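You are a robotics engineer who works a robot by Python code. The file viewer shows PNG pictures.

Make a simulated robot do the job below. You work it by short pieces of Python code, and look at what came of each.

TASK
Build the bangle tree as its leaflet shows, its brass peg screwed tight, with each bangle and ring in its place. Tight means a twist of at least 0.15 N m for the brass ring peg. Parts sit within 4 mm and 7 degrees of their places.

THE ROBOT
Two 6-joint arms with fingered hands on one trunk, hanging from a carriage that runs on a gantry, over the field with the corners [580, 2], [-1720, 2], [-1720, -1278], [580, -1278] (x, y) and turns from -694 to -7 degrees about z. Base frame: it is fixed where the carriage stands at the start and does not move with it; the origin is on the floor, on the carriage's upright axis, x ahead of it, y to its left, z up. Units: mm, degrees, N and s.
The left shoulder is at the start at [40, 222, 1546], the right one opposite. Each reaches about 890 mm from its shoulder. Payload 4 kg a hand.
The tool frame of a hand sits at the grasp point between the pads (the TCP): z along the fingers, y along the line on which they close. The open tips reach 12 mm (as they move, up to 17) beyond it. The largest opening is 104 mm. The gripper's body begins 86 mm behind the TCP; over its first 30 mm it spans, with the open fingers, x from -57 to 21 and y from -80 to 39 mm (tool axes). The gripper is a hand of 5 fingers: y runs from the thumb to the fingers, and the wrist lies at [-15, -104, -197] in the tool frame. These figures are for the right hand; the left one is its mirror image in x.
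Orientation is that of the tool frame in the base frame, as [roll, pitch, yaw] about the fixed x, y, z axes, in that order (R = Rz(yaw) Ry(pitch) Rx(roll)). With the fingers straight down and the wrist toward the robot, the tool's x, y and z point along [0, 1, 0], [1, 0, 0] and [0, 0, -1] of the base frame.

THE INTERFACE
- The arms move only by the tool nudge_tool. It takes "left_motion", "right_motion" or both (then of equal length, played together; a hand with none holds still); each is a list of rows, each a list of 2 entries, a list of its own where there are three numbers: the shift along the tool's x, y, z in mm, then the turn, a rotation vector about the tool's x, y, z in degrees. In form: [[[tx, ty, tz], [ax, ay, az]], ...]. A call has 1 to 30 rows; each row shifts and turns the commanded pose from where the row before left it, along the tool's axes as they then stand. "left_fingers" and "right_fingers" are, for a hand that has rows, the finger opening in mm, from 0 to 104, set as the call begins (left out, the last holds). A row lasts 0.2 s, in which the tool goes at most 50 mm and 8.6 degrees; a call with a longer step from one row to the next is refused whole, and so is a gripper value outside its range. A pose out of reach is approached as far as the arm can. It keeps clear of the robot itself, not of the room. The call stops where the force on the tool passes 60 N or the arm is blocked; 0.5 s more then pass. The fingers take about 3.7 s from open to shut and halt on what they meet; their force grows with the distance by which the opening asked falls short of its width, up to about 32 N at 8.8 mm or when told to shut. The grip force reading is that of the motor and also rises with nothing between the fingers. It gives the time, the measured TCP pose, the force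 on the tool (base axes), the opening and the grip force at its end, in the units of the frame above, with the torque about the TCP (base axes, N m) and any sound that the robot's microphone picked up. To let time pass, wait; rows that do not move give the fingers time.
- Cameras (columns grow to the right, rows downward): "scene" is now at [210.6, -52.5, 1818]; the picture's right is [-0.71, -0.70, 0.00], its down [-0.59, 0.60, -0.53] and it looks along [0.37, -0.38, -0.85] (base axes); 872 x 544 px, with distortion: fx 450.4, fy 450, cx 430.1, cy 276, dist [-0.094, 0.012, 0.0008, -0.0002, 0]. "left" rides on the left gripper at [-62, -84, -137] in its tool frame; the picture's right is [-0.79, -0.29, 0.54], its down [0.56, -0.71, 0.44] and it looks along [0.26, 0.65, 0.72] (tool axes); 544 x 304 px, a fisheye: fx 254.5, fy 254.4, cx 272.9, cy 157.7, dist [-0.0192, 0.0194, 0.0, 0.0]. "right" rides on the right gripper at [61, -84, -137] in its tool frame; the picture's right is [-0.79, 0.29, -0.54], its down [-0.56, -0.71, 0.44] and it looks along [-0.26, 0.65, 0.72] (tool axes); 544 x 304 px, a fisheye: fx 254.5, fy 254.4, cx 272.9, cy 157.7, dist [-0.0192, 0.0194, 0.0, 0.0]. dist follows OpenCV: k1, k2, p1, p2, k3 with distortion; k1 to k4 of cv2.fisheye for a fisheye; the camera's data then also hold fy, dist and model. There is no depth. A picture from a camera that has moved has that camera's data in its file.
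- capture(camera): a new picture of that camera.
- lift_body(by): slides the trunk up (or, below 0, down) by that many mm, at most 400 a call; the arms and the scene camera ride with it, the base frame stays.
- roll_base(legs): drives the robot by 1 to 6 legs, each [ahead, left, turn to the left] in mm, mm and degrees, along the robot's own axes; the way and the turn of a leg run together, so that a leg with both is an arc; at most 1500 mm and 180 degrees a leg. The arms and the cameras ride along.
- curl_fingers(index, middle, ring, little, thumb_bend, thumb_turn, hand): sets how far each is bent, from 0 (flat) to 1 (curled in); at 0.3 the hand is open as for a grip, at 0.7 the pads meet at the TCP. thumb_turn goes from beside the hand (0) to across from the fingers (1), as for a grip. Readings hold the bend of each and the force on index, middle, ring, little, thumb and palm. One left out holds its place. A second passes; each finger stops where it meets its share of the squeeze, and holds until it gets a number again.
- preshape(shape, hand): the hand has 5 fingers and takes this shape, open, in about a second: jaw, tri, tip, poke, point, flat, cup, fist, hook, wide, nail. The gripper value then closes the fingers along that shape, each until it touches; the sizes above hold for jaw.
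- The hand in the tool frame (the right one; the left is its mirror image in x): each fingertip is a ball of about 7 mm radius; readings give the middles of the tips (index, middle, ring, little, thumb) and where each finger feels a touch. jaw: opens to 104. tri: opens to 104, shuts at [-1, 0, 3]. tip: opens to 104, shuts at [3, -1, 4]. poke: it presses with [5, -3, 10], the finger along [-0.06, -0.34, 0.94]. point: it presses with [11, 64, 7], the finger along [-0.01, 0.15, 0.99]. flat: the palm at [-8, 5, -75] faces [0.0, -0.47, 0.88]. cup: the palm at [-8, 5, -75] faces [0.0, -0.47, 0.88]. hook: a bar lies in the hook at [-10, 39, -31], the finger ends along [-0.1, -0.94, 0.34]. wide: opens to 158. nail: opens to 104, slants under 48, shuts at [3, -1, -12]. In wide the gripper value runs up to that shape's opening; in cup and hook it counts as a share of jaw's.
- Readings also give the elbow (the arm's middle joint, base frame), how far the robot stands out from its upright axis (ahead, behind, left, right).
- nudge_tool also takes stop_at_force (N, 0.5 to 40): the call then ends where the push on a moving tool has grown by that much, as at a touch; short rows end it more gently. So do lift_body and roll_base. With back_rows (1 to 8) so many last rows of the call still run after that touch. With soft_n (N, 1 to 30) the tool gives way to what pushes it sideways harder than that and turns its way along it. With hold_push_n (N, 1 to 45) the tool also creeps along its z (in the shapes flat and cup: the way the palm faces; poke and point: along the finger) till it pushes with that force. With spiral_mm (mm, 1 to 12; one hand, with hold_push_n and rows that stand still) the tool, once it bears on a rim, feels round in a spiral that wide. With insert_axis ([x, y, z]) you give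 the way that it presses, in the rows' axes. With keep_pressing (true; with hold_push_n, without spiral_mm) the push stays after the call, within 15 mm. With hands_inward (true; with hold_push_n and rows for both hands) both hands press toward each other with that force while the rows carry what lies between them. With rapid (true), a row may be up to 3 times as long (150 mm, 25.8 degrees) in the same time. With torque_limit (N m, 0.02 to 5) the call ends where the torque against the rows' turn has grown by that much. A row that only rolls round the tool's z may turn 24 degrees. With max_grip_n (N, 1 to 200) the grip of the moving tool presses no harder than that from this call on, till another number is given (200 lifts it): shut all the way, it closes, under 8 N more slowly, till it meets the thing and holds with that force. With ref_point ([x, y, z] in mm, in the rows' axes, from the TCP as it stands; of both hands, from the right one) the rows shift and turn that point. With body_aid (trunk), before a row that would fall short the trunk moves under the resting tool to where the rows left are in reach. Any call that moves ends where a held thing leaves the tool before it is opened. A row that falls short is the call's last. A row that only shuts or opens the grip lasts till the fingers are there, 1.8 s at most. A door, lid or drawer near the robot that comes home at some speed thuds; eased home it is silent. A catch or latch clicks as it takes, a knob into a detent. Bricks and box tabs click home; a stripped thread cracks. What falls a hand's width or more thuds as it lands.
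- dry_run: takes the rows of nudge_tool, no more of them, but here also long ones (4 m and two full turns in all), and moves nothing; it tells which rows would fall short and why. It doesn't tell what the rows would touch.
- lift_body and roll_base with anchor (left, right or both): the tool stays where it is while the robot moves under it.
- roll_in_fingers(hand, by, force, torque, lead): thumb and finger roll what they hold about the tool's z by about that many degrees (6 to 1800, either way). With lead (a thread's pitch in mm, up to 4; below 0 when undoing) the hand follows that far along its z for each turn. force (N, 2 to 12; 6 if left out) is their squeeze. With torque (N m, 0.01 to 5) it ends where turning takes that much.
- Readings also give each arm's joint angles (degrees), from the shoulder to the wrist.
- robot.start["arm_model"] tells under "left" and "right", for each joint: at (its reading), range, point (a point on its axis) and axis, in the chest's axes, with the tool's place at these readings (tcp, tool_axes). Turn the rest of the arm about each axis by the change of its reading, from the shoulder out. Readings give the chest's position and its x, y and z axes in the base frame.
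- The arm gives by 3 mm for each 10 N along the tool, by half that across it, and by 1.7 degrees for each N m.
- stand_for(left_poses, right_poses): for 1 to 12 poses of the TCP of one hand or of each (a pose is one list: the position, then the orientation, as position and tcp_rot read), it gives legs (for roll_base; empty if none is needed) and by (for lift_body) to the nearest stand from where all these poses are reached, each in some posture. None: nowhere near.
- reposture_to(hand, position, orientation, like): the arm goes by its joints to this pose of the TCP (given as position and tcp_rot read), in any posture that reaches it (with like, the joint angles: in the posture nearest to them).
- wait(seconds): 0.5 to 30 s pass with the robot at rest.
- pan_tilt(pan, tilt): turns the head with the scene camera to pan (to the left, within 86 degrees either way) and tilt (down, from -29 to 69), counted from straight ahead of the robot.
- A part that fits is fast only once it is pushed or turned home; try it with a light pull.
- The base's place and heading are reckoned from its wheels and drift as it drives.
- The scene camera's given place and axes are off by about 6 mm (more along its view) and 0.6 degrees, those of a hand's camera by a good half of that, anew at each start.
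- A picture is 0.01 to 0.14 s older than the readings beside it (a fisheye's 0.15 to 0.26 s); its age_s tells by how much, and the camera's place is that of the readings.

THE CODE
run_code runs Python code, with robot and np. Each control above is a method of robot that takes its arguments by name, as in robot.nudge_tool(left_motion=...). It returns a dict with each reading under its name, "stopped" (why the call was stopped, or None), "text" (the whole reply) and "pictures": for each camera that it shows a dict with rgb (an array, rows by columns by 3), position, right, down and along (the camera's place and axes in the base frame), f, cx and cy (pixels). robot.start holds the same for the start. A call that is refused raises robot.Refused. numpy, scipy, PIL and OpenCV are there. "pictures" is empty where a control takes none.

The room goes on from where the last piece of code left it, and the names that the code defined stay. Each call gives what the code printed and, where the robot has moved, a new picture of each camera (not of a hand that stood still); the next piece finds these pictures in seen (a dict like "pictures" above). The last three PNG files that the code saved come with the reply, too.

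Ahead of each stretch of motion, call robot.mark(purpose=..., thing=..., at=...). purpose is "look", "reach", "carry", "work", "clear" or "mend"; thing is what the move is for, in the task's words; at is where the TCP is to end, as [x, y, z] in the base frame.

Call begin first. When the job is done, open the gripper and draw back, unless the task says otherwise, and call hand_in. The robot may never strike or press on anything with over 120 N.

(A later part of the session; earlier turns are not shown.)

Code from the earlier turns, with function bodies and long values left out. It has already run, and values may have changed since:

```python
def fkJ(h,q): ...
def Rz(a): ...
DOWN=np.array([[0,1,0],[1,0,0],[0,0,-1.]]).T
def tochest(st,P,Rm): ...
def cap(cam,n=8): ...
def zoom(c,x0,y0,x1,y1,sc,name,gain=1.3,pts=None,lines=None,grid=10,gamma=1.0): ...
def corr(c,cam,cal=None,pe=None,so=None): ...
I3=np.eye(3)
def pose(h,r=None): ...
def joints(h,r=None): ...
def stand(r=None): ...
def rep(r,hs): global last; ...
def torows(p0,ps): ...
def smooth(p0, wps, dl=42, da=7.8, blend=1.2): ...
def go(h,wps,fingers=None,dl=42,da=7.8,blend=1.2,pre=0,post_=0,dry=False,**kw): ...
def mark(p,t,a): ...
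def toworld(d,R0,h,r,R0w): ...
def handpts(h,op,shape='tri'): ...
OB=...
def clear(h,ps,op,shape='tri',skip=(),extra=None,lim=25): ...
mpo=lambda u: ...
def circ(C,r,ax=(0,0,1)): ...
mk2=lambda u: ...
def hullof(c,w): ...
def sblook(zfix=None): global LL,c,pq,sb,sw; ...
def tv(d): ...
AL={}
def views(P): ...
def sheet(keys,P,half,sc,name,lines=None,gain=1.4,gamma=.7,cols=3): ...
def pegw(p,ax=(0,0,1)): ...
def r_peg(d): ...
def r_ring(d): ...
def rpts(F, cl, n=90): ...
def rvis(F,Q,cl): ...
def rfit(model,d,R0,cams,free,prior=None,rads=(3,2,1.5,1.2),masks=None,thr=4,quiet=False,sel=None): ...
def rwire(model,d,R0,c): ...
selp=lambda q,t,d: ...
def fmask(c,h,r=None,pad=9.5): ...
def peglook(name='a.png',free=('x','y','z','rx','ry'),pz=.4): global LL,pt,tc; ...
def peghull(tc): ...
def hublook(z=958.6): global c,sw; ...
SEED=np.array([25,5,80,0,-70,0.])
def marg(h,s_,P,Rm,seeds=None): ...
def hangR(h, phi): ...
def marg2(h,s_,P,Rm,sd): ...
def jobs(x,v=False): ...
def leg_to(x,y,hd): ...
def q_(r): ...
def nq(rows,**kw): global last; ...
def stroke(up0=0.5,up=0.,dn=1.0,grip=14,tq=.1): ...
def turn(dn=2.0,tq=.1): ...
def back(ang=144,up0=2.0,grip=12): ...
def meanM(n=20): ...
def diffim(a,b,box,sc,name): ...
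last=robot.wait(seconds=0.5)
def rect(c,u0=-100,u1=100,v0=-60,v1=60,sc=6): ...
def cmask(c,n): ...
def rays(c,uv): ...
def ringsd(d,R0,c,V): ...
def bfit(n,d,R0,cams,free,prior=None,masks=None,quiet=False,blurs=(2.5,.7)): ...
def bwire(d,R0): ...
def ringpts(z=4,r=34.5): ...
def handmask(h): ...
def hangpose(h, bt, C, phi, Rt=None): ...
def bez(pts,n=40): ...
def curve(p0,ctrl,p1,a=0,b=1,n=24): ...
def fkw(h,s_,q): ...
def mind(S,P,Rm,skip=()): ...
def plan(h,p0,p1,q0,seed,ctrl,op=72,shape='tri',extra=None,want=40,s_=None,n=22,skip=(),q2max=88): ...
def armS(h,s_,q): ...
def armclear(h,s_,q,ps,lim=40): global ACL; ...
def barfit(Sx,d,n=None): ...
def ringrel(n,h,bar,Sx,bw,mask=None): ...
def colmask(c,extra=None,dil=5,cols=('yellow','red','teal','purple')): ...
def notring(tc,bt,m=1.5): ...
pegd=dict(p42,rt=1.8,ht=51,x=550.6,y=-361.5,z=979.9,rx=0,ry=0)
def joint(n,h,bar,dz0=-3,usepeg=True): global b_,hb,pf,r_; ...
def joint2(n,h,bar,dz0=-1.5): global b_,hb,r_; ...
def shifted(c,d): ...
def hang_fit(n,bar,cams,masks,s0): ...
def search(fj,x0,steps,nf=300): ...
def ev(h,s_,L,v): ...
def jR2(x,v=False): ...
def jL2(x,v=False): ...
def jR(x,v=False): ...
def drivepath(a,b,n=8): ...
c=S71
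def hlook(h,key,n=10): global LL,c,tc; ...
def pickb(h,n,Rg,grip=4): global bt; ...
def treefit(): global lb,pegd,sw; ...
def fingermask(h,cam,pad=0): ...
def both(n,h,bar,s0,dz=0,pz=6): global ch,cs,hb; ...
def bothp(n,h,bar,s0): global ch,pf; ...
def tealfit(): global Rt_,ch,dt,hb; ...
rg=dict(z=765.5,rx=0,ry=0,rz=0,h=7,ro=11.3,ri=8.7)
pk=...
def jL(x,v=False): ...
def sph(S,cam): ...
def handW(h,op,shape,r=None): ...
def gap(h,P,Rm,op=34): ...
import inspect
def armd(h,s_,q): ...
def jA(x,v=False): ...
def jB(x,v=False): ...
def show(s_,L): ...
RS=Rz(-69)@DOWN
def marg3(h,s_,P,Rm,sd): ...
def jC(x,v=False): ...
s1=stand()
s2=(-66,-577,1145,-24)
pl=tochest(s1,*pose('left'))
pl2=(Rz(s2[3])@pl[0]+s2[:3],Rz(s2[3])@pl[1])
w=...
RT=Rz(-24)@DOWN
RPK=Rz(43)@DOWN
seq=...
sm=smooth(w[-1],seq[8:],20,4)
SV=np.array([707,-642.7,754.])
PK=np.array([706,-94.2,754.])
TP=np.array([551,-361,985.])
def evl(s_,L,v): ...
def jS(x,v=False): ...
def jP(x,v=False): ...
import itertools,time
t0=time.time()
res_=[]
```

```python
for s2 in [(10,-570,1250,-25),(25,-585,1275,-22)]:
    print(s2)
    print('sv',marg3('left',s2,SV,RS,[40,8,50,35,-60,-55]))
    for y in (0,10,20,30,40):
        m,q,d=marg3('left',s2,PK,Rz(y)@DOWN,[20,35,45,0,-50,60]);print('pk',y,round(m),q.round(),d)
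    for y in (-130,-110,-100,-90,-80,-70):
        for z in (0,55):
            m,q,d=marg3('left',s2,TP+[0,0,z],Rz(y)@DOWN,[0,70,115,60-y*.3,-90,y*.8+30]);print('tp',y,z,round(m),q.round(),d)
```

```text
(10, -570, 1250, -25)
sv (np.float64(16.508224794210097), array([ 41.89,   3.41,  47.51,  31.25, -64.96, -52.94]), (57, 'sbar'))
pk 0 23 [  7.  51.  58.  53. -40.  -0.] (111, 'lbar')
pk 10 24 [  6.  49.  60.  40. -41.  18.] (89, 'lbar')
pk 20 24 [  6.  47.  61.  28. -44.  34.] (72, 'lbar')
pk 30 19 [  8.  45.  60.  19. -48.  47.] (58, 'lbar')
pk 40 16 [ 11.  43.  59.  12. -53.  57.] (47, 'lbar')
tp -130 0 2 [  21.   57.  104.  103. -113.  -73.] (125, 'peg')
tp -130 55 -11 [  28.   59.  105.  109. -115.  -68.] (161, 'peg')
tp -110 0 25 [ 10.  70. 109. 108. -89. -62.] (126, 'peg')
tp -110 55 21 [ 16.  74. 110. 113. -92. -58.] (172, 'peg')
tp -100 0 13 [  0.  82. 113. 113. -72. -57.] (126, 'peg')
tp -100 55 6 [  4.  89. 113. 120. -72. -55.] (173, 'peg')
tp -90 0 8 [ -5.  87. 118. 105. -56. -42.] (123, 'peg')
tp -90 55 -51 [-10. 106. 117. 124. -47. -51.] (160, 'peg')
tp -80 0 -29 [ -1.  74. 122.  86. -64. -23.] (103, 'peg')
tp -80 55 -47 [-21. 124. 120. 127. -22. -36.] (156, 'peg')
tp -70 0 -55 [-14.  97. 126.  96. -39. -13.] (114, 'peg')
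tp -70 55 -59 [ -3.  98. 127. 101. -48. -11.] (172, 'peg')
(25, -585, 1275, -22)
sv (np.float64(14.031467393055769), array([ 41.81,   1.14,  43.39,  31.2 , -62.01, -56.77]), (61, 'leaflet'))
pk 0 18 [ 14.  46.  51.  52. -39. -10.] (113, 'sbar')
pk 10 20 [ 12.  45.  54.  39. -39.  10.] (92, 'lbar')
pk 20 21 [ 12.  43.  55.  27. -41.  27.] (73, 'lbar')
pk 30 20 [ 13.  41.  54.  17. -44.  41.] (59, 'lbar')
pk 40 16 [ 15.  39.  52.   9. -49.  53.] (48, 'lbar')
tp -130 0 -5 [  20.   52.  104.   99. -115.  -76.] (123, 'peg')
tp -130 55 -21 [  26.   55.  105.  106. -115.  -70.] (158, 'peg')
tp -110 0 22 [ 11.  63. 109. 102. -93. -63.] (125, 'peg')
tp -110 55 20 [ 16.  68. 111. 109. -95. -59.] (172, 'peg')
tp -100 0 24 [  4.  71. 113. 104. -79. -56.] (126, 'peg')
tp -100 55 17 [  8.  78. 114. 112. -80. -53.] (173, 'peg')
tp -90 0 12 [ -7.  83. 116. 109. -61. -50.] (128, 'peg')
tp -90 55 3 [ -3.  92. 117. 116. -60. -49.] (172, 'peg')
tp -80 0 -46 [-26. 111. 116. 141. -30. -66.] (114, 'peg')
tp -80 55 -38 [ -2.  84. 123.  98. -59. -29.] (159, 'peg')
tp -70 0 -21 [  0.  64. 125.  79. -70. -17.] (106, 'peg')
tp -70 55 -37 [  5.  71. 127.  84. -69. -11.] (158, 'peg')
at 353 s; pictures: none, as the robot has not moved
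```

```python
def smin(h,q):
    J=fkJ(h,q)[2].copy();sc=np.abs(J[:3]).max()
    if sc>50:J[:3]/=300
    return np.linalg.svd(J)[1][-1]
print(np.round(fkJ('left',SEED)[2],2))
for q in ([25,5,80,0,-70,0],[10,70,109,108,-89,-62],[0,82,113,113,-72,-57],[-5,87,118,105,-56,-42],[42,3,47,31,-65,-53],[6,47,61,28,-44,34],[17,71,124,64,-84,32],[7,29,119,50,-88,-23],[15,44,125,60,-91,-2]):print(q,round(smin('left',np.array(q,float)),3))
for z in (1280,1400,1480,1540):
    s2=(15,-575,z,-25)
    for y in (-70,-45,-20,0,20):
        o=[]
        for dz in (0,55):
            m,q,d=marg3('left',s2,TP+[0,0,dz],Rz(y)@DOWN,[0,30,115,20-y*.5,-80,y*.8+30]);o+=[round(m),q.round().tolist(),round(smin('left',q),2)]
        print(z,y,*o)
```

```text
[[ 1.48 -0.15  0.5   0.07  0.67  0.05]
 [ 0.    2.15 -0.09 -0.71 -0.   -0.12]
 [ 1.91  0.31  1.34 -0.21  0.33  0.02]
 [ 0.    0.91  0.04 -0.97  0.04 -0.57]
 [-1.    0.   -1.   -0.02 -1.   -0.09]
 [ 0.    0.42 -0.08 -0.26 -0.08  0.82]]
[25, 5, 80, 0, -70, 0] 0.468
[10, 70, 109, 108, -89, -62] 0.162
[0, 82, 113, 113, -72, -57] 0.089
[-5, 87, 118, 105, -56, -42] 0.045
[42, 3, 47, 31, -65, -53] 0.213
[6, 47, 61, 28, -44, 34] 0.24
[17, 71, 124, 64, -84, 32] 0.072
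[7, 29, 119, 50, -88, -23] 0.293
[15, 44, 125, 60, -91, -2] 0.206
1280 -70 -38 [-0.0, 64.0, 124.0, 79.0, -70.0, -16.0] 0.14 -51 [7.0, 67.0, 127.0, 83.0, -75.0, -10.0] 0.12
1280 -45 -108 [-6.0, 62.0, 133.0, 69.0, -69.0, 7.0] 0.12 -107 [3.0, 66.0, 135.0, 73.0, -76.0, 13.0] 0.09
1280 -20 -113 [-10.0, 56.0, 139.0, 47.0, -80.0, 36.0] 0.09 -118 [-1.0, 60.0, 142.0, 55.0, -89.0, 40.0] 0.07
1280 0 -20 [-19.0, 66.0, 139.0, 28.0, -80.0, 69.0] 0.02 -67 [4.0, 44.0, 142.0, 33.0, -113.0, 54.0] 0.07
1280 20 5 [-1.0, 33.0, 135.0, 5.0, -109.0, 56.0] 0.14 -22 [6.0, 39.0, 139.0, 12.0, -115.0, 58.0] 0.09
1400 -70 26 [-20.0, 68.0, 114.0, 80.0, -47.0, -31.0] 0.15 -37 [-47.0, 116.0, 120.0, 101.0, -1.0, -20.0] 0.01
1400 -45 19 [-29.0, 66.0, 121.0, 47.0, -40.0, 13.0] 0.12 -116 [-30.0, 77.0, 129.0, 63.0, -39.0, 14.0] 0.04
1400 -20 16 [-24.0, 50.0, 124.0, 23.0, -58.0, 36.0] 0.18 -18 [-45.0, 91.0, 129.0, 18.0, -37.0, 80.0] 0.08
1400 0 16 [-17.0, 35.0, 124.0, 8.0, -74.0, 45.0] 0.23 8 [-18.0, 46.0, 132.0, 15.0, -80.0, 54.0] 0.13
1400 20 19 [-10.0, 22.0, 121.0, -7.0, -87.0, 53.0] 0.29 12 [-7.0, 27.0, 128.0, -3.0, -97.0, 53.0] 0.21
1480 -70 37 [-13.0, 48.0, 103.0, 71.0, -57.0, -43.0] 0.31 29 [-17.0, 60.0, 111.0, 76.0, -52.0, -34.0] 0.21
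1480 -45 30 [-19.0, 44.0, 110.0, 46.0, -48.0, -9.0] 0.32 22 [-24.0, 57.0, 118.0, 48.0, -45.0, 4.0] 0.2
1480 -20 28 [-20.0, 34.0, 112.0, 19.0, -54.0, 21.0] 0.35 20 [-22.0, 44.0, 120.0, 22.0, -58.0, 31.0] 0.23
1480 0 29 [-17.0, 25.0, 111.0, 2.0, -62.0, 39.0] 0.38 20 [-17.0, 31.0, 120.0, 6.0, -71.0, 43.0] 0.28
1480 20 31 [-12.0, 17.0, 109.0, -13.0, -72.0, 54.0] 0.41 22 [-11.0, 20.0, 118.0, -9.0, -82.0, 53.0] 0.33
1540 -70 43 [-9.0, 39.0, 93.0, 68.0, -58.0, -53.0] 0.34 37 [-13.0, 47.0, 103.0, 71.0, -57.0, -44.0] 0.31
1540 -45 32 [-15.0, 35.0, 99.0, 46.0, -47.0, -20.0] 0.33 31 [-19.0, 43.0, 109.0, 46.0, -48.0, -10.0] 0.33
1540 -20 32 [-17.0, 27.0, 101.0, 18.0, -47.0, 14.0] 0.4 29 [-20.0, 33.0, 111.0, 19.0, -53.0, 21.0] 0.36
1540 0 38 [-15.0, 20.0, 100.0, -2.0, -53.0, 37.0] 0.43 30 [-17.0, 24.0, 110.0, 1.0, -62.0, 39.0] 0.39
1540 20 42 [-12.0, 14.0, 97.0, -16.0, -61.0, 56.0] 0.43 32 [-12.0, 17.0, 108.0, -13.0, -71.0, 54.0] 0.41
at 353 s; pictures: none, as the robot has not moved
```

```python
def jD(x,v=False):
    s_=(x[0],x[1],1319,min(x[2],-7));s3=(x[0],x[1],1545,min(x[2],-7));o=[]
    for s,P,Rm,sd in [(s_,SV,RS,[40,8,50,35,-60,-55]),(s_,SV+[-20,0,130],RS,[40,8,70,35,-80,-45]),(s_,PK,Rz(x[3])@DOWN,[10,45,55,25,-45,35]),(s3,TP,Rz(-40)@DOWN,[-15,35,99,46,-47,-20]),(s3,TP+[0,0,55],Rz(-40)@DOWN,[-15,35,99,46,-47,-20])]:
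        m,q,d=marg3('left',s,P,Rm,sd);sg=smin('left',q);o.append(min(m,sg*100))
        if v:print('  ',round(m),q.round(),d,round(sg,2))
    return -min(o)
xd=search(jD,[50,-570,-27,22],[30,30,8,10],250)
print(robot.start['text'][:1500])
```

```text
[  69. -603.  -23.   27.] 20.3
   20 [ 30.   2.  55.  32. -62. -56.] (61, 'leaflet') 0.27
   23 [ 25.   1.  86.  27. -85. -42.] (82, 'sbar') 0.47
   20 [  3.  42.  54.  21. -35.  41.] (62, 'lbar') 0.22
   26 [-25.  36. 105.  40. -41. -12.] (125, 'peg') 0.32
   25 [-30.  46. 115.  39. -42.   1.] (174, 'peg') 0.29
time_s: 0.0
left_position: [382.0, 347.3, 1058.4]
left_tcp_rot: [179.9, -0.1, 89.9]
left_ft_force: [0.0, 0.1, 0.1]
left_moment: [0.01, 0.0, 0.02]
left_opening: 103.8
left_grasp_force: 0.1
left_shape: jaw
left_bend: [0.3, 0.3, 0.3, 0.3, 0.3, 0.98]
left_finger forces: [0.0, 0.0, 0.0, 0.1, 0.1, 0.0]
left_fingertips: [[-11.2, 57.8, 3.3], [10.3, 59.1, 3.7], [31.0, 58.9, 0.1], [55.7, 54.9, -18.3], [-0.8, -58.6, 2.6]]
left_joint angles: [-19.8, 21.3, 0.0, 119.5, 13.1, -61.5, 11.7]
left_elbow: [-40.7, 345.1, 1234.2]
right_position: [281.5, -423.4, 1059.5]
right_tcp_rot: [180.0, 0.0, 89.8]
right_ft_force: [-0.5, 0.1, 0.7]
right_moment: [-0.04, 0.06, 0.02]
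right_opening: 103.7
right_grasp_force: 0.1
right_shape: jaw
right_bend: [0.3, 0.3, 0.3, 0.3, 0.3, 0.98]
right_finger forces: [0.0, 0.0, 0.0, 0.0, 0.0, 0.1]
right_fingertips: [[10.6, 58.0, 2.6], [-10.6, 59.6, 4.1], [-31.5, 58.7, -0.1], [-55.0, 54.6, -17.9], [-0.5, -58.9, 1.3]]
right_joint angles: [-52.1, 55.8, 0.0, 120.1, 1.6, -30.6, 54.5]
right_elbow: [-92.7, -506.3, 1402.9]
trunk travel left (down, up): [-719.0, 81.0]
robot x, y, heading: [2.2, -4.4, -0.0]
stands out: [457.0, 170.0, 414.0, 588.0]
chest position: [-1.3, -1.5, 1544.3]
chest axes: [[1.0, 0.0, 0.0], [0.0, 1.0, 0.0], [0.0, 0.0, 1.0]]
head pan, tilt: [-45.5, 57.8]
at 353 s; pictures: none, as the robot has not moved
```

```python
s1=stand();s2=(69,-603,1319.4,-23)
P0,R0=pose('right');Rl=Rz(-4.8);qr=joints('right');print(qr)
w1=[(P0+Rl@[0,-18,0],R0,12),(P0+Rl@[0,-66,10],R0,25)]
qpk=np.array([-28,14,112,62,-69,45.])
pp=fkw('right',s1,qpk);print(pp[0],Rz(-s1[3])@(pp[0]-s1[:3]),pp[1])
w2=plan('right',w1[-1][:2],pp,qr,qpk,[(480,-510,880)],op=81)
wr=w1+w2
sm=smooth((P0,R0),wr);armclear('right',s1,qr,sm,50);clear('right',sm,81,lim=30)
go('right',wr,dry=True)
ql=joints('left')
for s in drivepath(s1,s2,10):
    a=fkw('left',s,ql);b=fkw('right',s,qpk)
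    print(np.round(s),armd('left',s,ql),round(mind(handpts('left',84),*a)),armd('right',s,qpk),round(mind(handpts('right',81),*b)))
```

```text
[  6.6  13.6  85.6  74.4 -69.   51.5]
[ 302.92 -377.53  781.97] [ 246.78 -138.29 -537.43] [[ 0.74  0.66 -0.11]
 [ 0.25 -0.11  0.96]
 [ 0.62 -0.74 -0.24]]
 arm {} end [-28.  14. 112.  62. -69.  45.] min [-28.  14.  84.  62. -70.  45.] max [  7.  28. 112.  84. -69.  53.] err 0.000
clearance 16 rows {'table': (33.4, 0, [-47.0, 35.0, -68.0]), 'base': (40.0, 5, [-10.0, 48.0, 4.0]), 'lbar': (39.9, 2, [8.0, 48.0, 4.0])}
[[543.0, -482.0, 863.0], [509.0, -481.0, 868.0], [472.0, -475.0, 868.0], [436.0, -462.0, 860.0], [403.0, -444.0, 846.0], [373.0, -424.0, 827.0], [345.0, -402.0, 806.0], [314.0, -383.0, 787.0]]
 arm {'dividers': (48, 3)} end [-28.  14. 112.  62. -69.  45.] min [-28.  14.  83.  62. -70.  45.] max [  7.  28. 112.  83. -69.  53.] err 0.000
clearance 12 rows {'table': (20.9, 0, [-47.0, 35.0, -68.0]), 'base': (11.6, 0, [-10.0, 52.0, -7.0]), 'lbar': (14.5, 0, [-0.0, -50.0, -35.0]), 'purple': (17.6, 0, [-0.0, -48.0, 2.0]), 'teal': (-4.3, 0, [-0.0, -48.0, 2.0])}
12 every row is in reach
right fingertips at the last pose, as now bent (base frame): [[341.0, -376.0, 751.0], [326.0, -381.0, 739.0], [284.0, -436.0, 785.0], [271.0, -446.0, 779.0], [269.0, -370.0, 820.0]]
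[  74. -211. 1319.   -7.] (37, 'shelf') 81 (198, 'table') 101
[  79. -255. 1319.   -9.] (50, 'shelf') 46 (204, 'table') 103
[  83. -298. 1319.  -10.] (77, 'shelf') 31 (211, 'table') 106
[  85. -342. 1319.  -12.] (112, 'shelf') 23 (220, 'table') 111
[  86. -385. 1319.  -14.] (64, 'yellow') 18 (230, 'table') 118
[  85. -429. 1319.  -16.] (24, 'yellow') 35 (242, 'table') 126
[  83. -473. 1319.  -18.] (13, 'yellow') 27 (255, 'table') 135
[  80. -516. 1319.  -19.] (4, 'purple') 20 (269, 'table') 146
[  75. -560. 1319.  -21.] (21, 'purple') 35 (285, 'table') 158
[  69. -603. 1319.  -23.] (63, 'sbar') 75 (302, 'table') 171
at 353 s; pictures: scene
```

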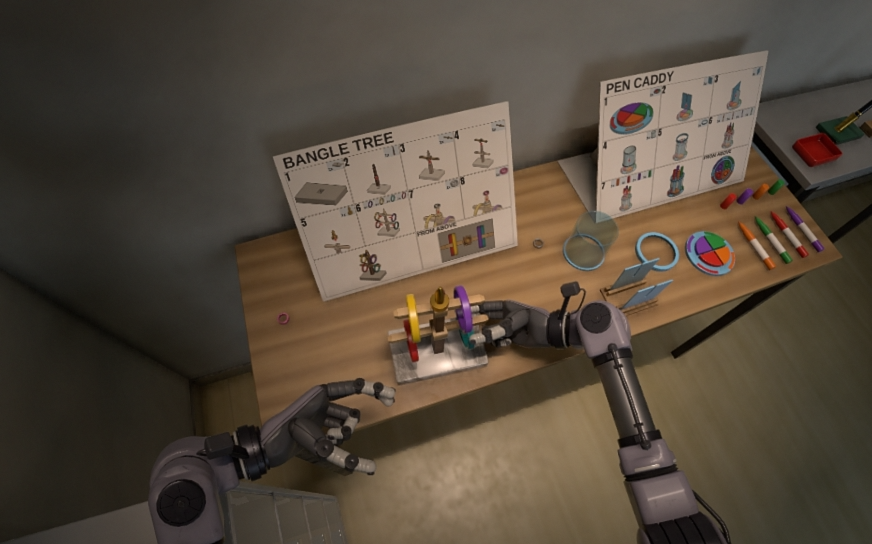

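```python
for ql2 in ([-24,0,128,45,-80,15],[-24,-2,130,50,-85,10],[-22,-3,130,35,-85,0],[-26,-3,132,35,-90,0]):
    ql2=np.array(ql2,float);a=fkw('left',s1,ql2);print(ql2,a[0].round(),a[1][:,2],a[1][:,1])
    print('  move',min(armd('left',s1,ql+(ql2-ql)*t) for t in np.linspace(0,1,6)))
    print('  drive',[(armd('left',s,ql2)[0],round(mind(handpts('left',84),*fkw('left',s,ql2)))) for s in drivepath(s1,s2,10)])
```

```text
[-24.   0. 128.  45. -80.  15.] [ 371. -152.  861.] [-0.38 -0.7  -0.61] [ 0.92 -0.29 -0.25]
  move (28, 'books')
  drive [(28, 32), (52, 66), (74, 76), (104, 60), (133, 52), (99, 46), (70, 40), (60, 60), (50, 53), (57, 67)]
[-24.  -2. 130.  50. -85.  10.] [ 351. -175.  882.] [-0.45 -0.69 -0.57] [ 0.89 -0.42 -0.19]
  move (37, 'shelf')
  drive [(40, 56), (60, 76), (83, 88), (112, 74), (130, 68), (93, 58), (69, 64), (65, 64), (53, 58), (66, 76)]
[-22.  -3. 130.  35. -85.   0.] [ 380. -130.  856.] [-0.34 -0.49 -0.8 ] [ 0.91 -0.4  -0.14]
  move (37, 'shelf')
  drive [(46, 41), (62, 76), (85, 74), (117, 52), (129, 35), (94, 38), (65, 22), (57, 42), (47, 54), (56, 70)]
[-26.  -3. 132.  35. -90.   0.] [ 333. -123.  848.] [-0.44 -0.45 -0.77] [ 0.87 -0.44 -0.24]
  move (37, 'shelf')
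  drive [(48, 32), (65, 75), (89, 86), (118, 84), (148, 76), (115, 75), (87, 63), (77, 73), (68, 72), (71, 83)]
at 353 s; pictures: none, as the robot has not moved
```

```python
ql2=np.array([-24,-2,131,42,-88,8.])
qpk=np.array([-30,20,120,42,-69,45.])
pp=fkw('right',s1,qpk);print(pp[0],Rz(-s1[3])@(pp[0]-s1[:3]),pp[1][:,2])
w2=plan('right',w1[-1][:2],pp,qr,qpk,[(470,-510,880)],op=81)
wr=w1+w2;smr=smooth((P0,R0),wr);armclear('right',s1,qr,smr,50);clear('right',smr,81,lim=30)
n=len(smr)
pl0=pose('left');f0=fkw('left',s1,ql);print('model err',f0[0]-pl0[0])
tt=np.clip((np.arange(1,n+1)-3)/(n-3),0,1);tt=tt*tt*(3-2*tt)*.5+tt*.5
sml=[]
for t in tt:
    f=fkw('left',s1,ql+(ql2-ql)*t);sml.append((f[0]+pl0[0]-f0[0],f[1]@f0[1].T@pl0[1]))
armclear('left',s1,ql,sml,60);clear('left',sml,84,lim=60)
rr_=torows((P0,R0),smr);rl_=torows(pl0,sml)
print(max(np.linalg.norm(r[1]) for r in rl_),max(np.linalg.norm(r[0]) for r in rl_),sml[-1][0])
print(robot.dry_run(left_motion=rl_,right_motion=rr_)['text'])
print('  drive',[(armd('left',s,ql2)[0],round(mind(handpts('left',84),*fkw('left',s,ql2))),round(mind(handpts('right',84),*fkw('right',s,qpk)))) for s in drivepath(s1,s2,10)])
print([np.round(Rl.T@(p[0]-P0),1).tolist() for p in smr[:6]])
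```

```text
[ 304.11 -463.59  782.83] [ 258.07 -223.62 -536.57] [-0.17  0.75 -0.63]
 arm {} end [-30.  20. 120.  42. -69.  45.] min [-30.  20.  84.  42. -71.  45.] max [  7.  27. 120.  83. -69.  53.] err 0.000
clearance 15 rows {'table': (33.0, 0, [-47.0, 35.0, -68.0]), 'base': (40.2, 0, [-10.0, 48.0, 4.0]), 'lbar': (39.9, 0, [-0.0, -48.0, 2.0])}
[[543.0, -482.0, 863.0], [514.0, -479.0, 864.0], [482.0, -475.0, 863.0], [448.0, -471.0, 857.0], [414.0, -467.0, 846.0], [381.0, -465.0, 830.0], [349.0, -464.0, 810.0], [315.0, -464.0, 789.0]]
 arm {'dividers': (48, 3)} end [-30.  20. 120.  42. -69.  45.] min [-30.  14.  84.  42. -71.  45.] max [  7.  27. 120.  83. -69.  53.] err 0.000
clearance 11 rows {'table': (20.9, 0, [-47.0, 35.0, -68.0]), 'base': (11.6, 0, [-10.0, 52.0, -7.0]), 'lbar': (14.6, 0, [-0.0, -50.0, -35.0]), 'purple': (17.8, 0, [-0.0, -48.0, 2.0]), 'teal': (-3.9, 0, [-0.0, -48.0, 2.0])}
model err [ 0.88 -1.38 -0.05]
 arm {'shelf': (37, 2), 'books': (45, 10)} end [-24.  -2. 131.  42. -88.   8.] min [-24.  -2. 129.  42. -88.   8.] max [-12.  -1. 131.  69. -87.  41.] err 0.000
clearance 11 rows {'shelf': (41.7, 10, [47.0, -30.0, -115.0])}
5.820874590643575 25.342872410206386 [ 348.65 -146.43  865.9 ]
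every row is in reach
left fingertips at the last pose, as now bent (base frame): [[388.0, -176.0, 860.0], [390.0, -162.0, 846.0], [370.0, -94.0, 887.0], [373.0, -77.0, 881.0], [304.0, -129.0, 875.0]]
right fingertips at the last pose, as now bent (base frame): [[345.0, -470.0, 757.0], [333.0, -481.0, 747.0], [291.0, -517.0, 809.0], [279.0, -531.0, 807.0], [266.0, -446.0, 811.0]]
  drive [(46, 43, 95), (61, 82, 100), (83, 92, 106), (112, 80, 113), (136, 64, 122), (99, 63, 133), (72, 53, 146), (64, 68, 160), (54, 60, 175), (62, 74, 192)]
[[0.0, -5.1, 0.0], [-0.0, -18.2, 0.6], [0.0, -40.0, 4.6], [-4.3, -61.1, 9.3], [-33.5, -65.4, 11.2], [-74.1, -64.1, 8.2]]
at 353 s; pictures: scene
```

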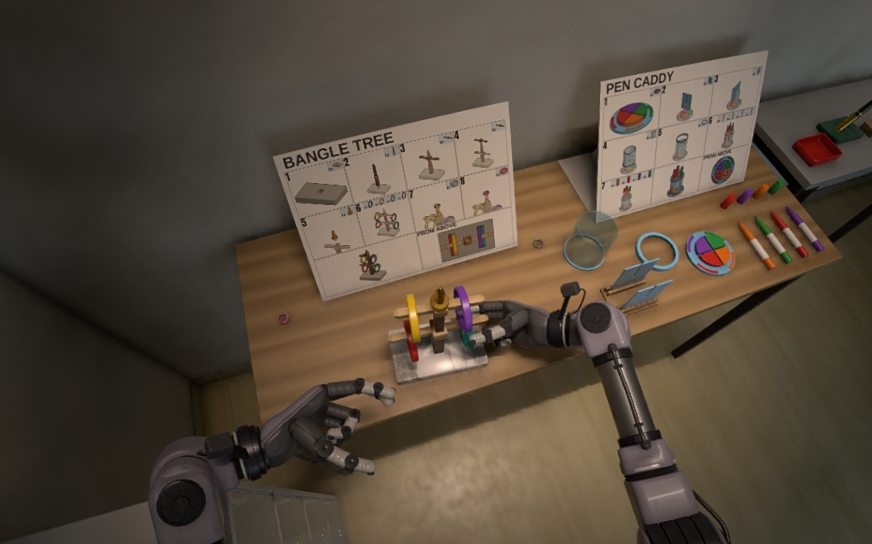

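```python
mark('clear','teal bangle',smr[-1][0])
r=rep(robot.nudge_tool(left_motion=rl_,right_motion=rr_),['left','right']);print(stand())
```

```text
t 356.0 stopped: None
  left [348.1, -147.9, 865.3] [-160.9, 44.3, 79.1] F [0.0, -0.6, -0.1] M [-0.01, -0.02, 0.01] open 83.9 grip 0.1 [0.0, 0.1, 0.0, 0.0, 0.0, 0.0] 
   tips [[-10.4, 48.3, 3.7], [9.4, 47.6, 3.9], [26.4, -6.8, -55.0], [41.7, -9.9, -62.4], [0.9, -48.7, 3.8]] q [-24.0, -2.3, 0.0, 131.1, 41.5, -88.3, 7.8]
  right [302.6, -463.0, 783.9] [-137.1, -30.6, 41.3] F [-0.7, 0.2, 0.6] M [-0.01, 0.0, 0.01] open 80.8 grip 0.1 [0.1, 0.1, 0.1, 0.0, 0.0, 0.1] 
   tips [[10.5, 48.6, 3.9], [-10.1, 48.6, 4.5], [-25.9, -7.1, -54.1], [-41.9, -9.7, -62.4], [-0.2, -50.3, 3.3]] q [-29.8, 20.0, 0.0, 119.8, 42.3, -69.1, 45.1]
Traceback (most recent call last):
  File "code194", line 3, in <module>
    r=rep(robot.nudge_tool(left_motion=rl_,right_motion=rr_),['left','right']);print(stand())
  File "code15", line 8, in rep
    known=set(s.keys())
              ^^^^^^
AttributeError: 'tuple' object has no attribute 'keys'
at 356 s; pictures: scene, right, left
```

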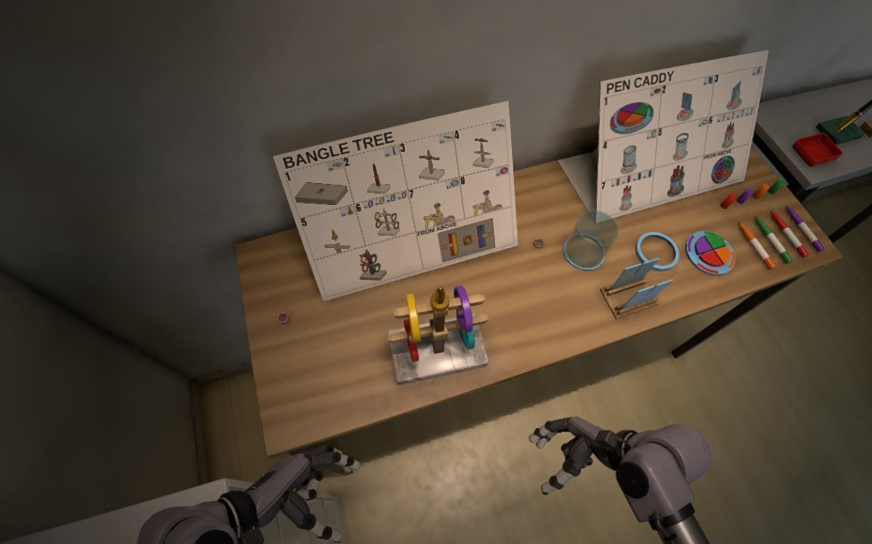

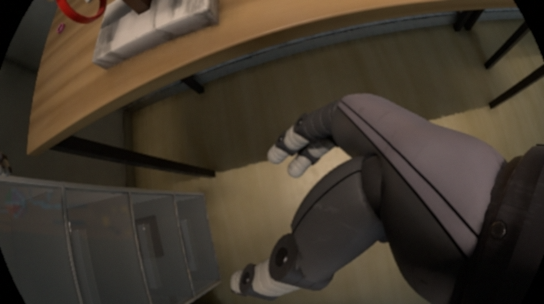

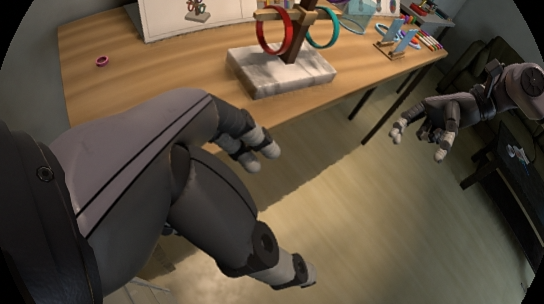

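```python
s=robot.start
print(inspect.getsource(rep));print(last['time_s'],stand())
import dis,types
def gl(co):
    o={i.argval for i in dis.get_instructions(co) if i.opname=='LOAD_GLOBAL'}
    for c_ in co.co_consts:
        if isinstance(c_,types.CodeType):o|=gl(c_)
    return o
bad={'f','k','v','n','t','a','b','w','m','q','d','o','y','z','pp','am','tt','sm','seq','pl','pl2','s1','s2','s_','x0','t0','res_','r_','RS','RT','RPK','f0','ql','qr','w1','w2','wr','r','xa','xb','xd','yw','Sn','R0','P0'}
for nm,fn in list(globals().items()):
    if isinstance(fn,types.FunctionType) and fn.__globals__ is globals():
        u=gl(fn.__code__)&bad
        if u:print(nm,u)
Sx=corr(cap('scene',10),'scene');AL['S80']=Sx
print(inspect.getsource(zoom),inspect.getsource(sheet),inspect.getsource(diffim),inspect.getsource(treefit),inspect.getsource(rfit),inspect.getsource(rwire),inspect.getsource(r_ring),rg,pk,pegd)
```

```text
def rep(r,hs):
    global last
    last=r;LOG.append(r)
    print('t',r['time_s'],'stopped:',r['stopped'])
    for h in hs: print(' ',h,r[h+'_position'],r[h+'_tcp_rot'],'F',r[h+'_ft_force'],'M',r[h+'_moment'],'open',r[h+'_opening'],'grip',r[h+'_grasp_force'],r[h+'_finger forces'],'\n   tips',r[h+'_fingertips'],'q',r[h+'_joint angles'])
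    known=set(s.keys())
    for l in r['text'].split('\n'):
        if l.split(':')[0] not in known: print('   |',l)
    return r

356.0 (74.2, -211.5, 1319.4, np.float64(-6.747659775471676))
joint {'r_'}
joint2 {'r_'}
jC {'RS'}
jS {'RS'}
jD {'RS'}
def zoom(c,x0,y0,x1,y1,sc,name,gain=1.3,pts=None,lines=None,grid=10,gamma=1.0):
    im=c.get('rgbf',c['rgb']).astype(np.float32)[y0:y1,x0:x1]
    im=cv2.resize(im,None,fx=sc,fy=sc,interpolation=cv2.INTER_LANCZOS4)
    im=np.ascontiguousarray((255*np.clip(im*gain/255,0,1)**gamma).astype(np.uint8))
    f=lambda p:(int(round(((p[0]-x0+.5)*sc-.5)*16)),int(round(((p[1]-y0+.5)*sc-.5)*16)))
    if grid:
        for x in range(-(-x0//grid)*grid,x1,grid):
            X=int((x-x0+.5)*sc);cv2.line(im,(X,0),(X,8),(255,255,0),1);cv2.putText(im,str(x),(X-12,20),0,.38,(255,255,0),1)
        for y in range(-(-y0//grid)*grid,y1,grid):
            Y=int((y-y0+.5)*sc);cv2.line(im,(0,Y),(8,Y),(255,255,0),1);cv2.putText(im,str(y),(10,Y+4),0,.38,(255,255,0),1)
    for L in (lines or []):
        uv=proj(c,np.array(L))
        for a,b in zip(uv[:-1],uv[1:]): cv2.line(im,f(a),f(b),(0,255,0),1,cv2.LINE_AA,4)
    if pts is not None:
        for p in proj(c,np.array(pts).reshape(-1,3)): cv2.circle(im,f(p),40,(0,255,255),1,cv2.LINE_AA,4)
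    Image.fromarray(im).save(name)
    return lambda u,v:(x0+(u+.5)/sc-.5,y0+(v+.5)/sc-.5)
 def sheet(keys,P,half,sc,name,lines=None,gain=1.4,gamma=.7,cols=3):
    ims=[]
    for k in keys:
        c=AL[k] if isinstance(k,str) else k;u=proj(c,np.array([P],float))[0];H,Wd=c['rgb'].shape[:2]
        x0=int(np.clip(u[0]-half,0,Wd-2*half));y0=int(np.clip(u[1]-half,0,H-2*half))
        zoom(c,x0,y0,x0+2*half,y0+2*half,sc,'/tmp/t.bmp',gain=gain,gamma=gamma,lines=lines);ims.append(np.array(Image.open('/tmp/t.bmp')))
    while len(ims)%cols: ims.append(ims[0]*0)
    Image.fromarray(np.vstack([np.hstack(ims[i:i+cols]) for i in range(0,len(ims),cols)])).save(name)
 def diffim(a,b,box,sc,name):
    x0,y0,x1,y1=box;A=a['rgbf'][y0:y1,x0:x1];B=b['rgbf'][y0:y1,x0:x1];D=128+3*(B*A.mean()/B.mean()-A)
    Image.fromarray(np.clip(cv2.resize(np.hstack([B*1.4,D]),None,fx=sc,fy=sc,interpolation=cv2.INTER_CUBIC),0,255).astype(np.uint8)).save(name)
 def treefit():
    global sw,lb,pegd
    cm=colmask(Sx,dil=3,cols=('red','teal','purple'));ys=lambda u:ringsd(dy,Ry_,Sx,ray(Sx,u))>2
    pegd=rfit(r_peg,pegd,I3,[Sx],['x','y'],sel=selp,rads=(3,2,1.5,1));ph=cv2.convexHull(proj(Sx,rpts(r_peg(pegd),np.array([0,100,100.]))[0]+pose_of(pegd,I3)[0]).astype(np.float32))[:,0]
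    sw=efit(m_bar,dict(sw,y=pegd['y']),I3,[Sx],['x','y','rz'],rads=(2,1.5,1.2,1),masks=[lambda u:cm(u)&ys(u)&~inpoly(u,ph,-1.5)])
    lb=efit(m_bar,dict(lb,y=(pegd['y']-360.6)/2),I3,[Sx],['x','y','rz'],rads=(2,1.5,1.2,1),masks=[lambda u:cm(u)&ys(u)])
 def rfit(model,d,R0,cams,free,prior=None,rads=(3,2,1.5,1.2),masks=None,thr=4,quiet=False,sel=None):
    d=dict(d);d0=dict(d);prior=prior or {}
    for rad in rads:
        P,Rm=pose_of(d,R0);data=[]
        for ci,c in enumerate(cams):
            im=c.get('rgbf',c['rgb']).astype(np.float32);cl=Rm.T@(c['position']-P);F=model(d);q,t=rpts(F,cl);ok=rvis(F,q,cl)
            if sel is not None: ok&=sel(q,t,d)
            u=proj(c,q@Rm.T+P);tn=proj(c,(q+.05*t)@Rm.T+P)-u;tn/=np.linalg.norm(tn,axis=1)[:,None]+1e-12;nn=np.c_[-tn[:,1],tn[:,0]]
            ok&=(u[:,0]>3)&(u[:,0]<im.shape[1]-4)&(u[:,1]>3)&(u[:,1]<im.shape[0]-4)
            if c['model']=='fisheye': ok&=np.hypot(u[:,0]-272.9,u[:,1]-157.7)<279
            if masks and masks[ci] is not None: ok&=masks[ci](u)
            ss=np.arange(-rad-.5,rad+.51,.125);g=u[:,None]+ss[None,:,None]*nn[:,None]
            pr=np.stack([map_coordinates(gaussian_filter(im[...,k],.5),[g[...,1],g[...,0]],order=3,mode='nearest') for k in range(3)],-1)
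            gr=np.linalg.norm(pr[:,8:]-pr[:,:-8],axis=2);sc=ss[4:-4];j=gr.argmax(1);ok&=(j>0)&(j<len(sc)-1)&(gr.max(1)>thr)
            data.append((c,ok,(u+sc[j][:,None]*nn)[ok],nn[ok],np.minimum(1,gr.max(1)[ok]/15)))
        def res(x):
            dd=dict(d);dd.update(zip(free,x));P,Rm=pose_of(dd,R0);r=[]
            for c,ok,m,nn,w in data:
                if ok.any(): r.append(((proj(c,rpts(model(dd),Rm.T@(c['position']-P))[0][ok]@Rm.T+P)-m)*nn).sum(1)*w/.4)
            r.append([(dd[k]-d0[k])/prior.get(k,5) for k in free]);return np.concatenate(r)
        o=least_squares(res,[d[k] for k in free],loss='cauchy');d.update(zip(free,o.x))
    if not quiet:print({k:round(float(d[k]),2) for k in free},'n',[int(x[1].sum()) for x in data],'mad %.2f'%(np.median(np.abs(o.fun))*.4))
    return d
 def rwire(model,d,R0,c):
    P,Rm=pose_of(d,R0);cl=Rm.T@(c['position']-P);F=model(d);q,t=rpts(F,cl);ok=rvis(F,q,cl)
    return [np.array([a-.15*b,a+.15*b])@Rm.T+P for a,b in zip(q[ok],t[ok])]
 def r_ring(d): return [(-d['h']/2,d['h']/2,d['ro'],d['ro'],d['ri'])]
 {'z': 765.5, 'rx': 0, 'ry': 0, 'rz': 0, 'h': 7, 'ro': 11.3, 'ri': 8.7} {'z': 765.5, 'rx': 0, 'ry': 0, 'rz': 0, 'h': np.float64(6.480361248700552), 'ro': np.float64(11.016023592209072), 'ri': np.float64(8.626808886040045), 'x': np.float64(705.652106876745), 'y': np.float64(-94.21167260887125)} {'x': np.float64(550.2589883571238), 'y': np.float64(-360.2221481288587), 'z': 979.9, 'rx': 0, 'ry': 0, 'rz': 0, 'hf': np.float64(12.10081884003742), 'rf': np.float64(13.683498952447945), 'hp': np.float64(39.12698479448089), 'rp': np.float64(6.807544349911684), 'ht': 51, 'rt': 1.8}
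at 356 s; pictures: none, as the robot has not moved
```

```python
diffim(AL['S79'],Sx,(375,275,500,390),6,'a.png')
treefit()
sv=rfit(r_ring,dict(pk,x=707,y=-642.7),I3,[Sx],['x','y']);pk=rfit(r_ring,pk,I3,[Sx],['x','y'])
sv2=rfit(r_ring,sv,I3,[Sx],['x','y','h','ro','ri'])
zoom(Sx,505,205,625,275,10,'b.png',lines=rwire(r_ring,sv,I3,Sx))
```

```text
{'x': 550.73, 'y': -361.04} n [212] mad 0.15
{'x': 550.28, 'y': -359.56, 'rz': -7.65} n [84] mad 0.13
{'x': 550.21, 'y': -361.52, 'rz': -5.57} n [150] mad 0.13
{'x': 706.13, 'y': -643.26} n [245] mad 0.39
{'x': 706.91, 'y': -94.69} n [173] mad 0.24
{'x': 705.93, 'y': -643.08, 'h': -0.01, 'ro': 11.66, 'ri': 11.66} n [339] mad 0.12
at 356 s; pictures: a.png, b.png
```

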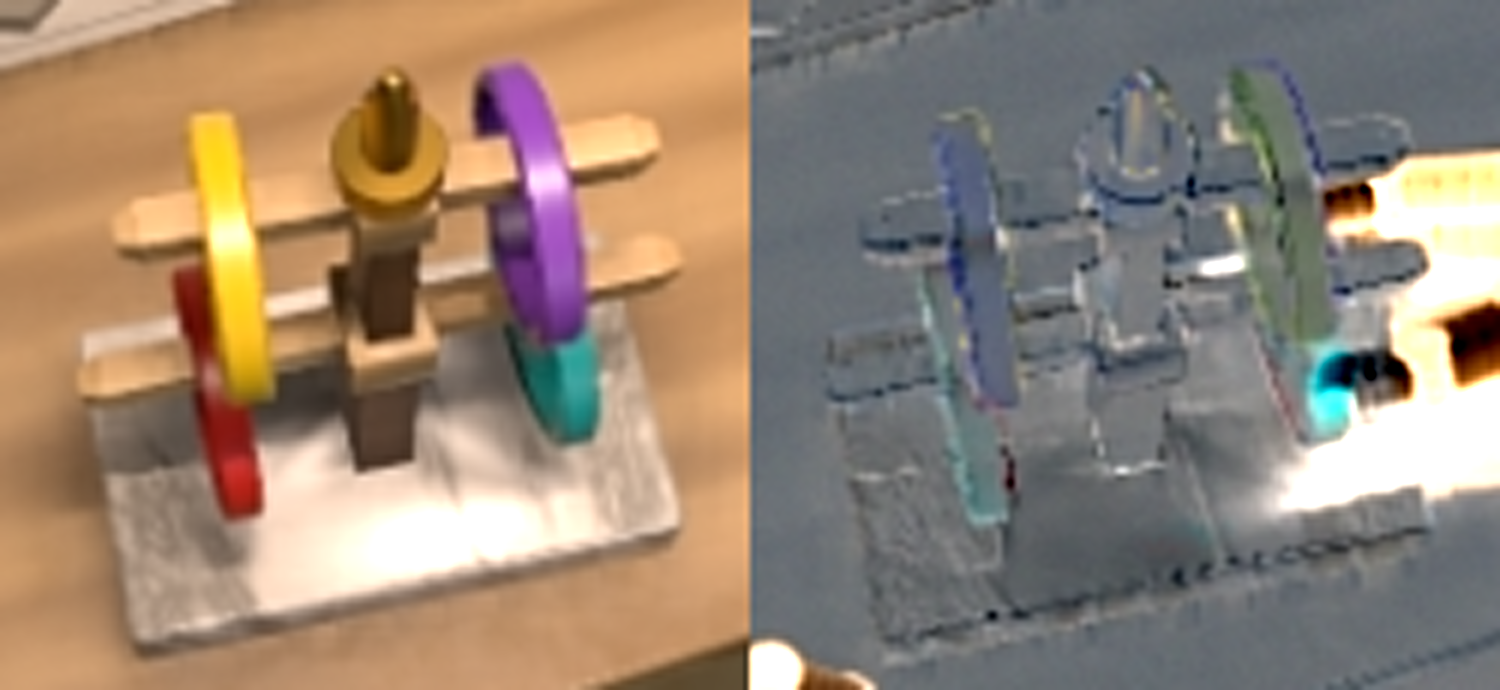

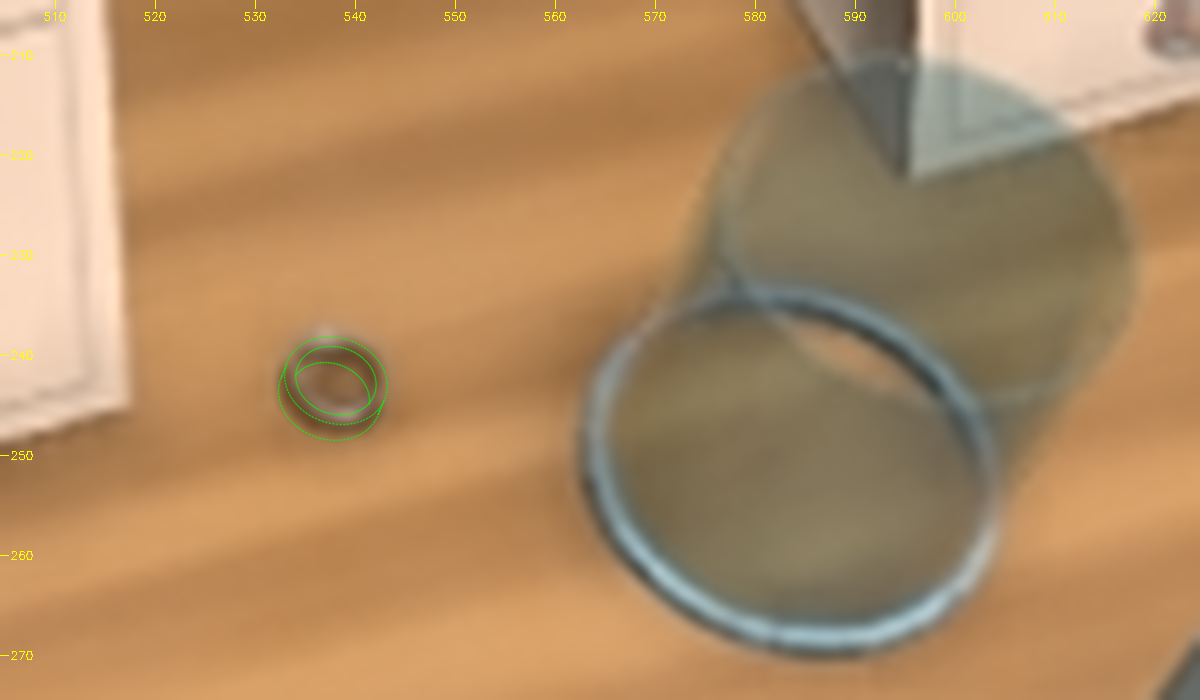

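```python
lg=leg_to(70,-601,-23.4);print(lg)
mark('reach','silver ring',fkw('left',s2,joints('left'))[0])
r=rep(robot.roll_base(legs=[lg]),['left']);print(stand(),r['robot x, y, heading'])
if not r['stopped']:
    r=rep(robot.pan_tilt(pan=48,tilt=58),[])
```

```text
[98.9, -380.2, -16.5]
t 358.7 stopped: None
  left [351.0, -623.9, 866.9] [-160.9, 44.2, 62.4] F [1.2, 0.2, 0.5] M [-0.01, 0.01, 0.02] open 83.9 grip 0.1 [0.0, 0.1, 0.0, 0.0, 0.0, 0.1] 
   tips [[-10.4, 48.3, 3.7], [9.4, 47.6, 3.9], [26.4, -6.8, -55.0], [41.7, -9.9, -62.4], [0.9, -48.7, 3.8]] q [-23.9, -2.3, 0.0, 131.0, 41.6, -88.4, 7.9]
(69.1, -603.9, 1321.5, np.float64(-23.49125500566039)) [68.1, -603.2, -23.6]
t 360.4 stopped: None
at 360 s; pictures: scene, right, left
```

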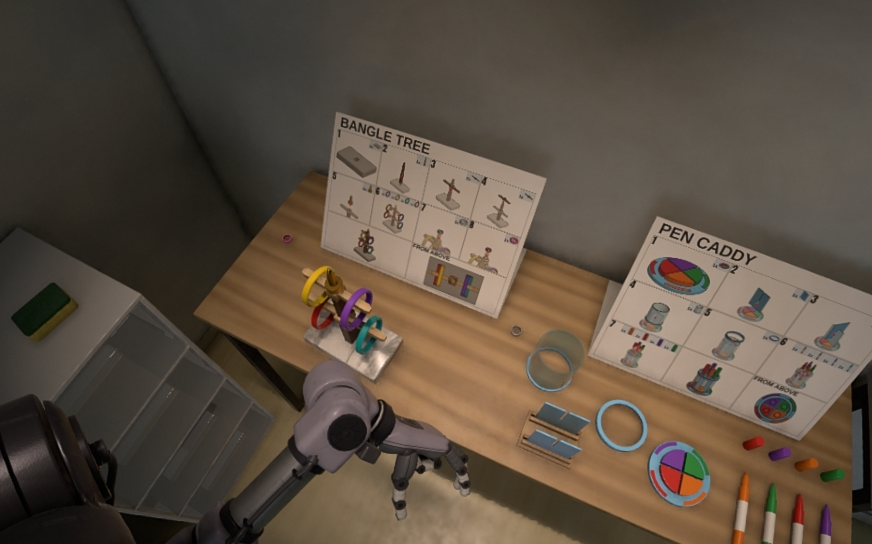

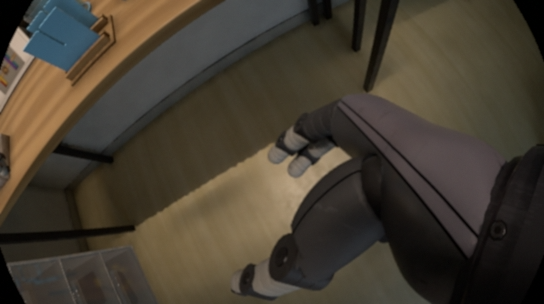

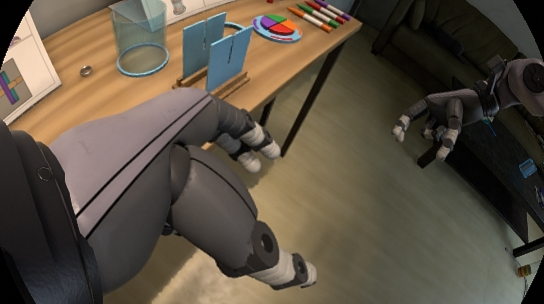

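```python
Sx=corr(cap('scene',12),'scene');AL['S81']=Sx;hlook('left','L81')
def boxw(nm):
    C,A,hf=OB[nm];V=np.array(list(itertools.product((-1,1),repeat=3)));o=[]
    for i in range(8):
        for j in range(i):
            if np.abs(V[i]-V[j]).sum()==2:o.append(np.linspace(V[i],V[j],8)*hf@A.T+C)
    return o
cupw=lambda x,y,r_,zt:[np.c_[x+r_*np.cos(np.linspace(0,2*np.pi,50)),y+r_*np.sin(np.linspace(0,2*np.pi,50)),np.full(50,z)] for z in (762,zt)]
zoom(Sx,470,230,630,400,6,'a.png',lines=rwire(r_ring,sv,I3,Sx)+boxw('leaflet')+cupw(658,-727,41,860))
zoom(Sx,270,220,420,390,6,'b.png',lines=rwire(r_ring,pk,I3,Sx)+rwire(r_peg,pegd,I3,Sx))
zoom(c,20,0,200,100,7,'c.png',lines=rwire(r_ring,sv,I3,c)+boxw('leaflet')+cupw(658,-727,41,860))
```

```text
at 360 s; pictures: a.png, b.png, c.png
```

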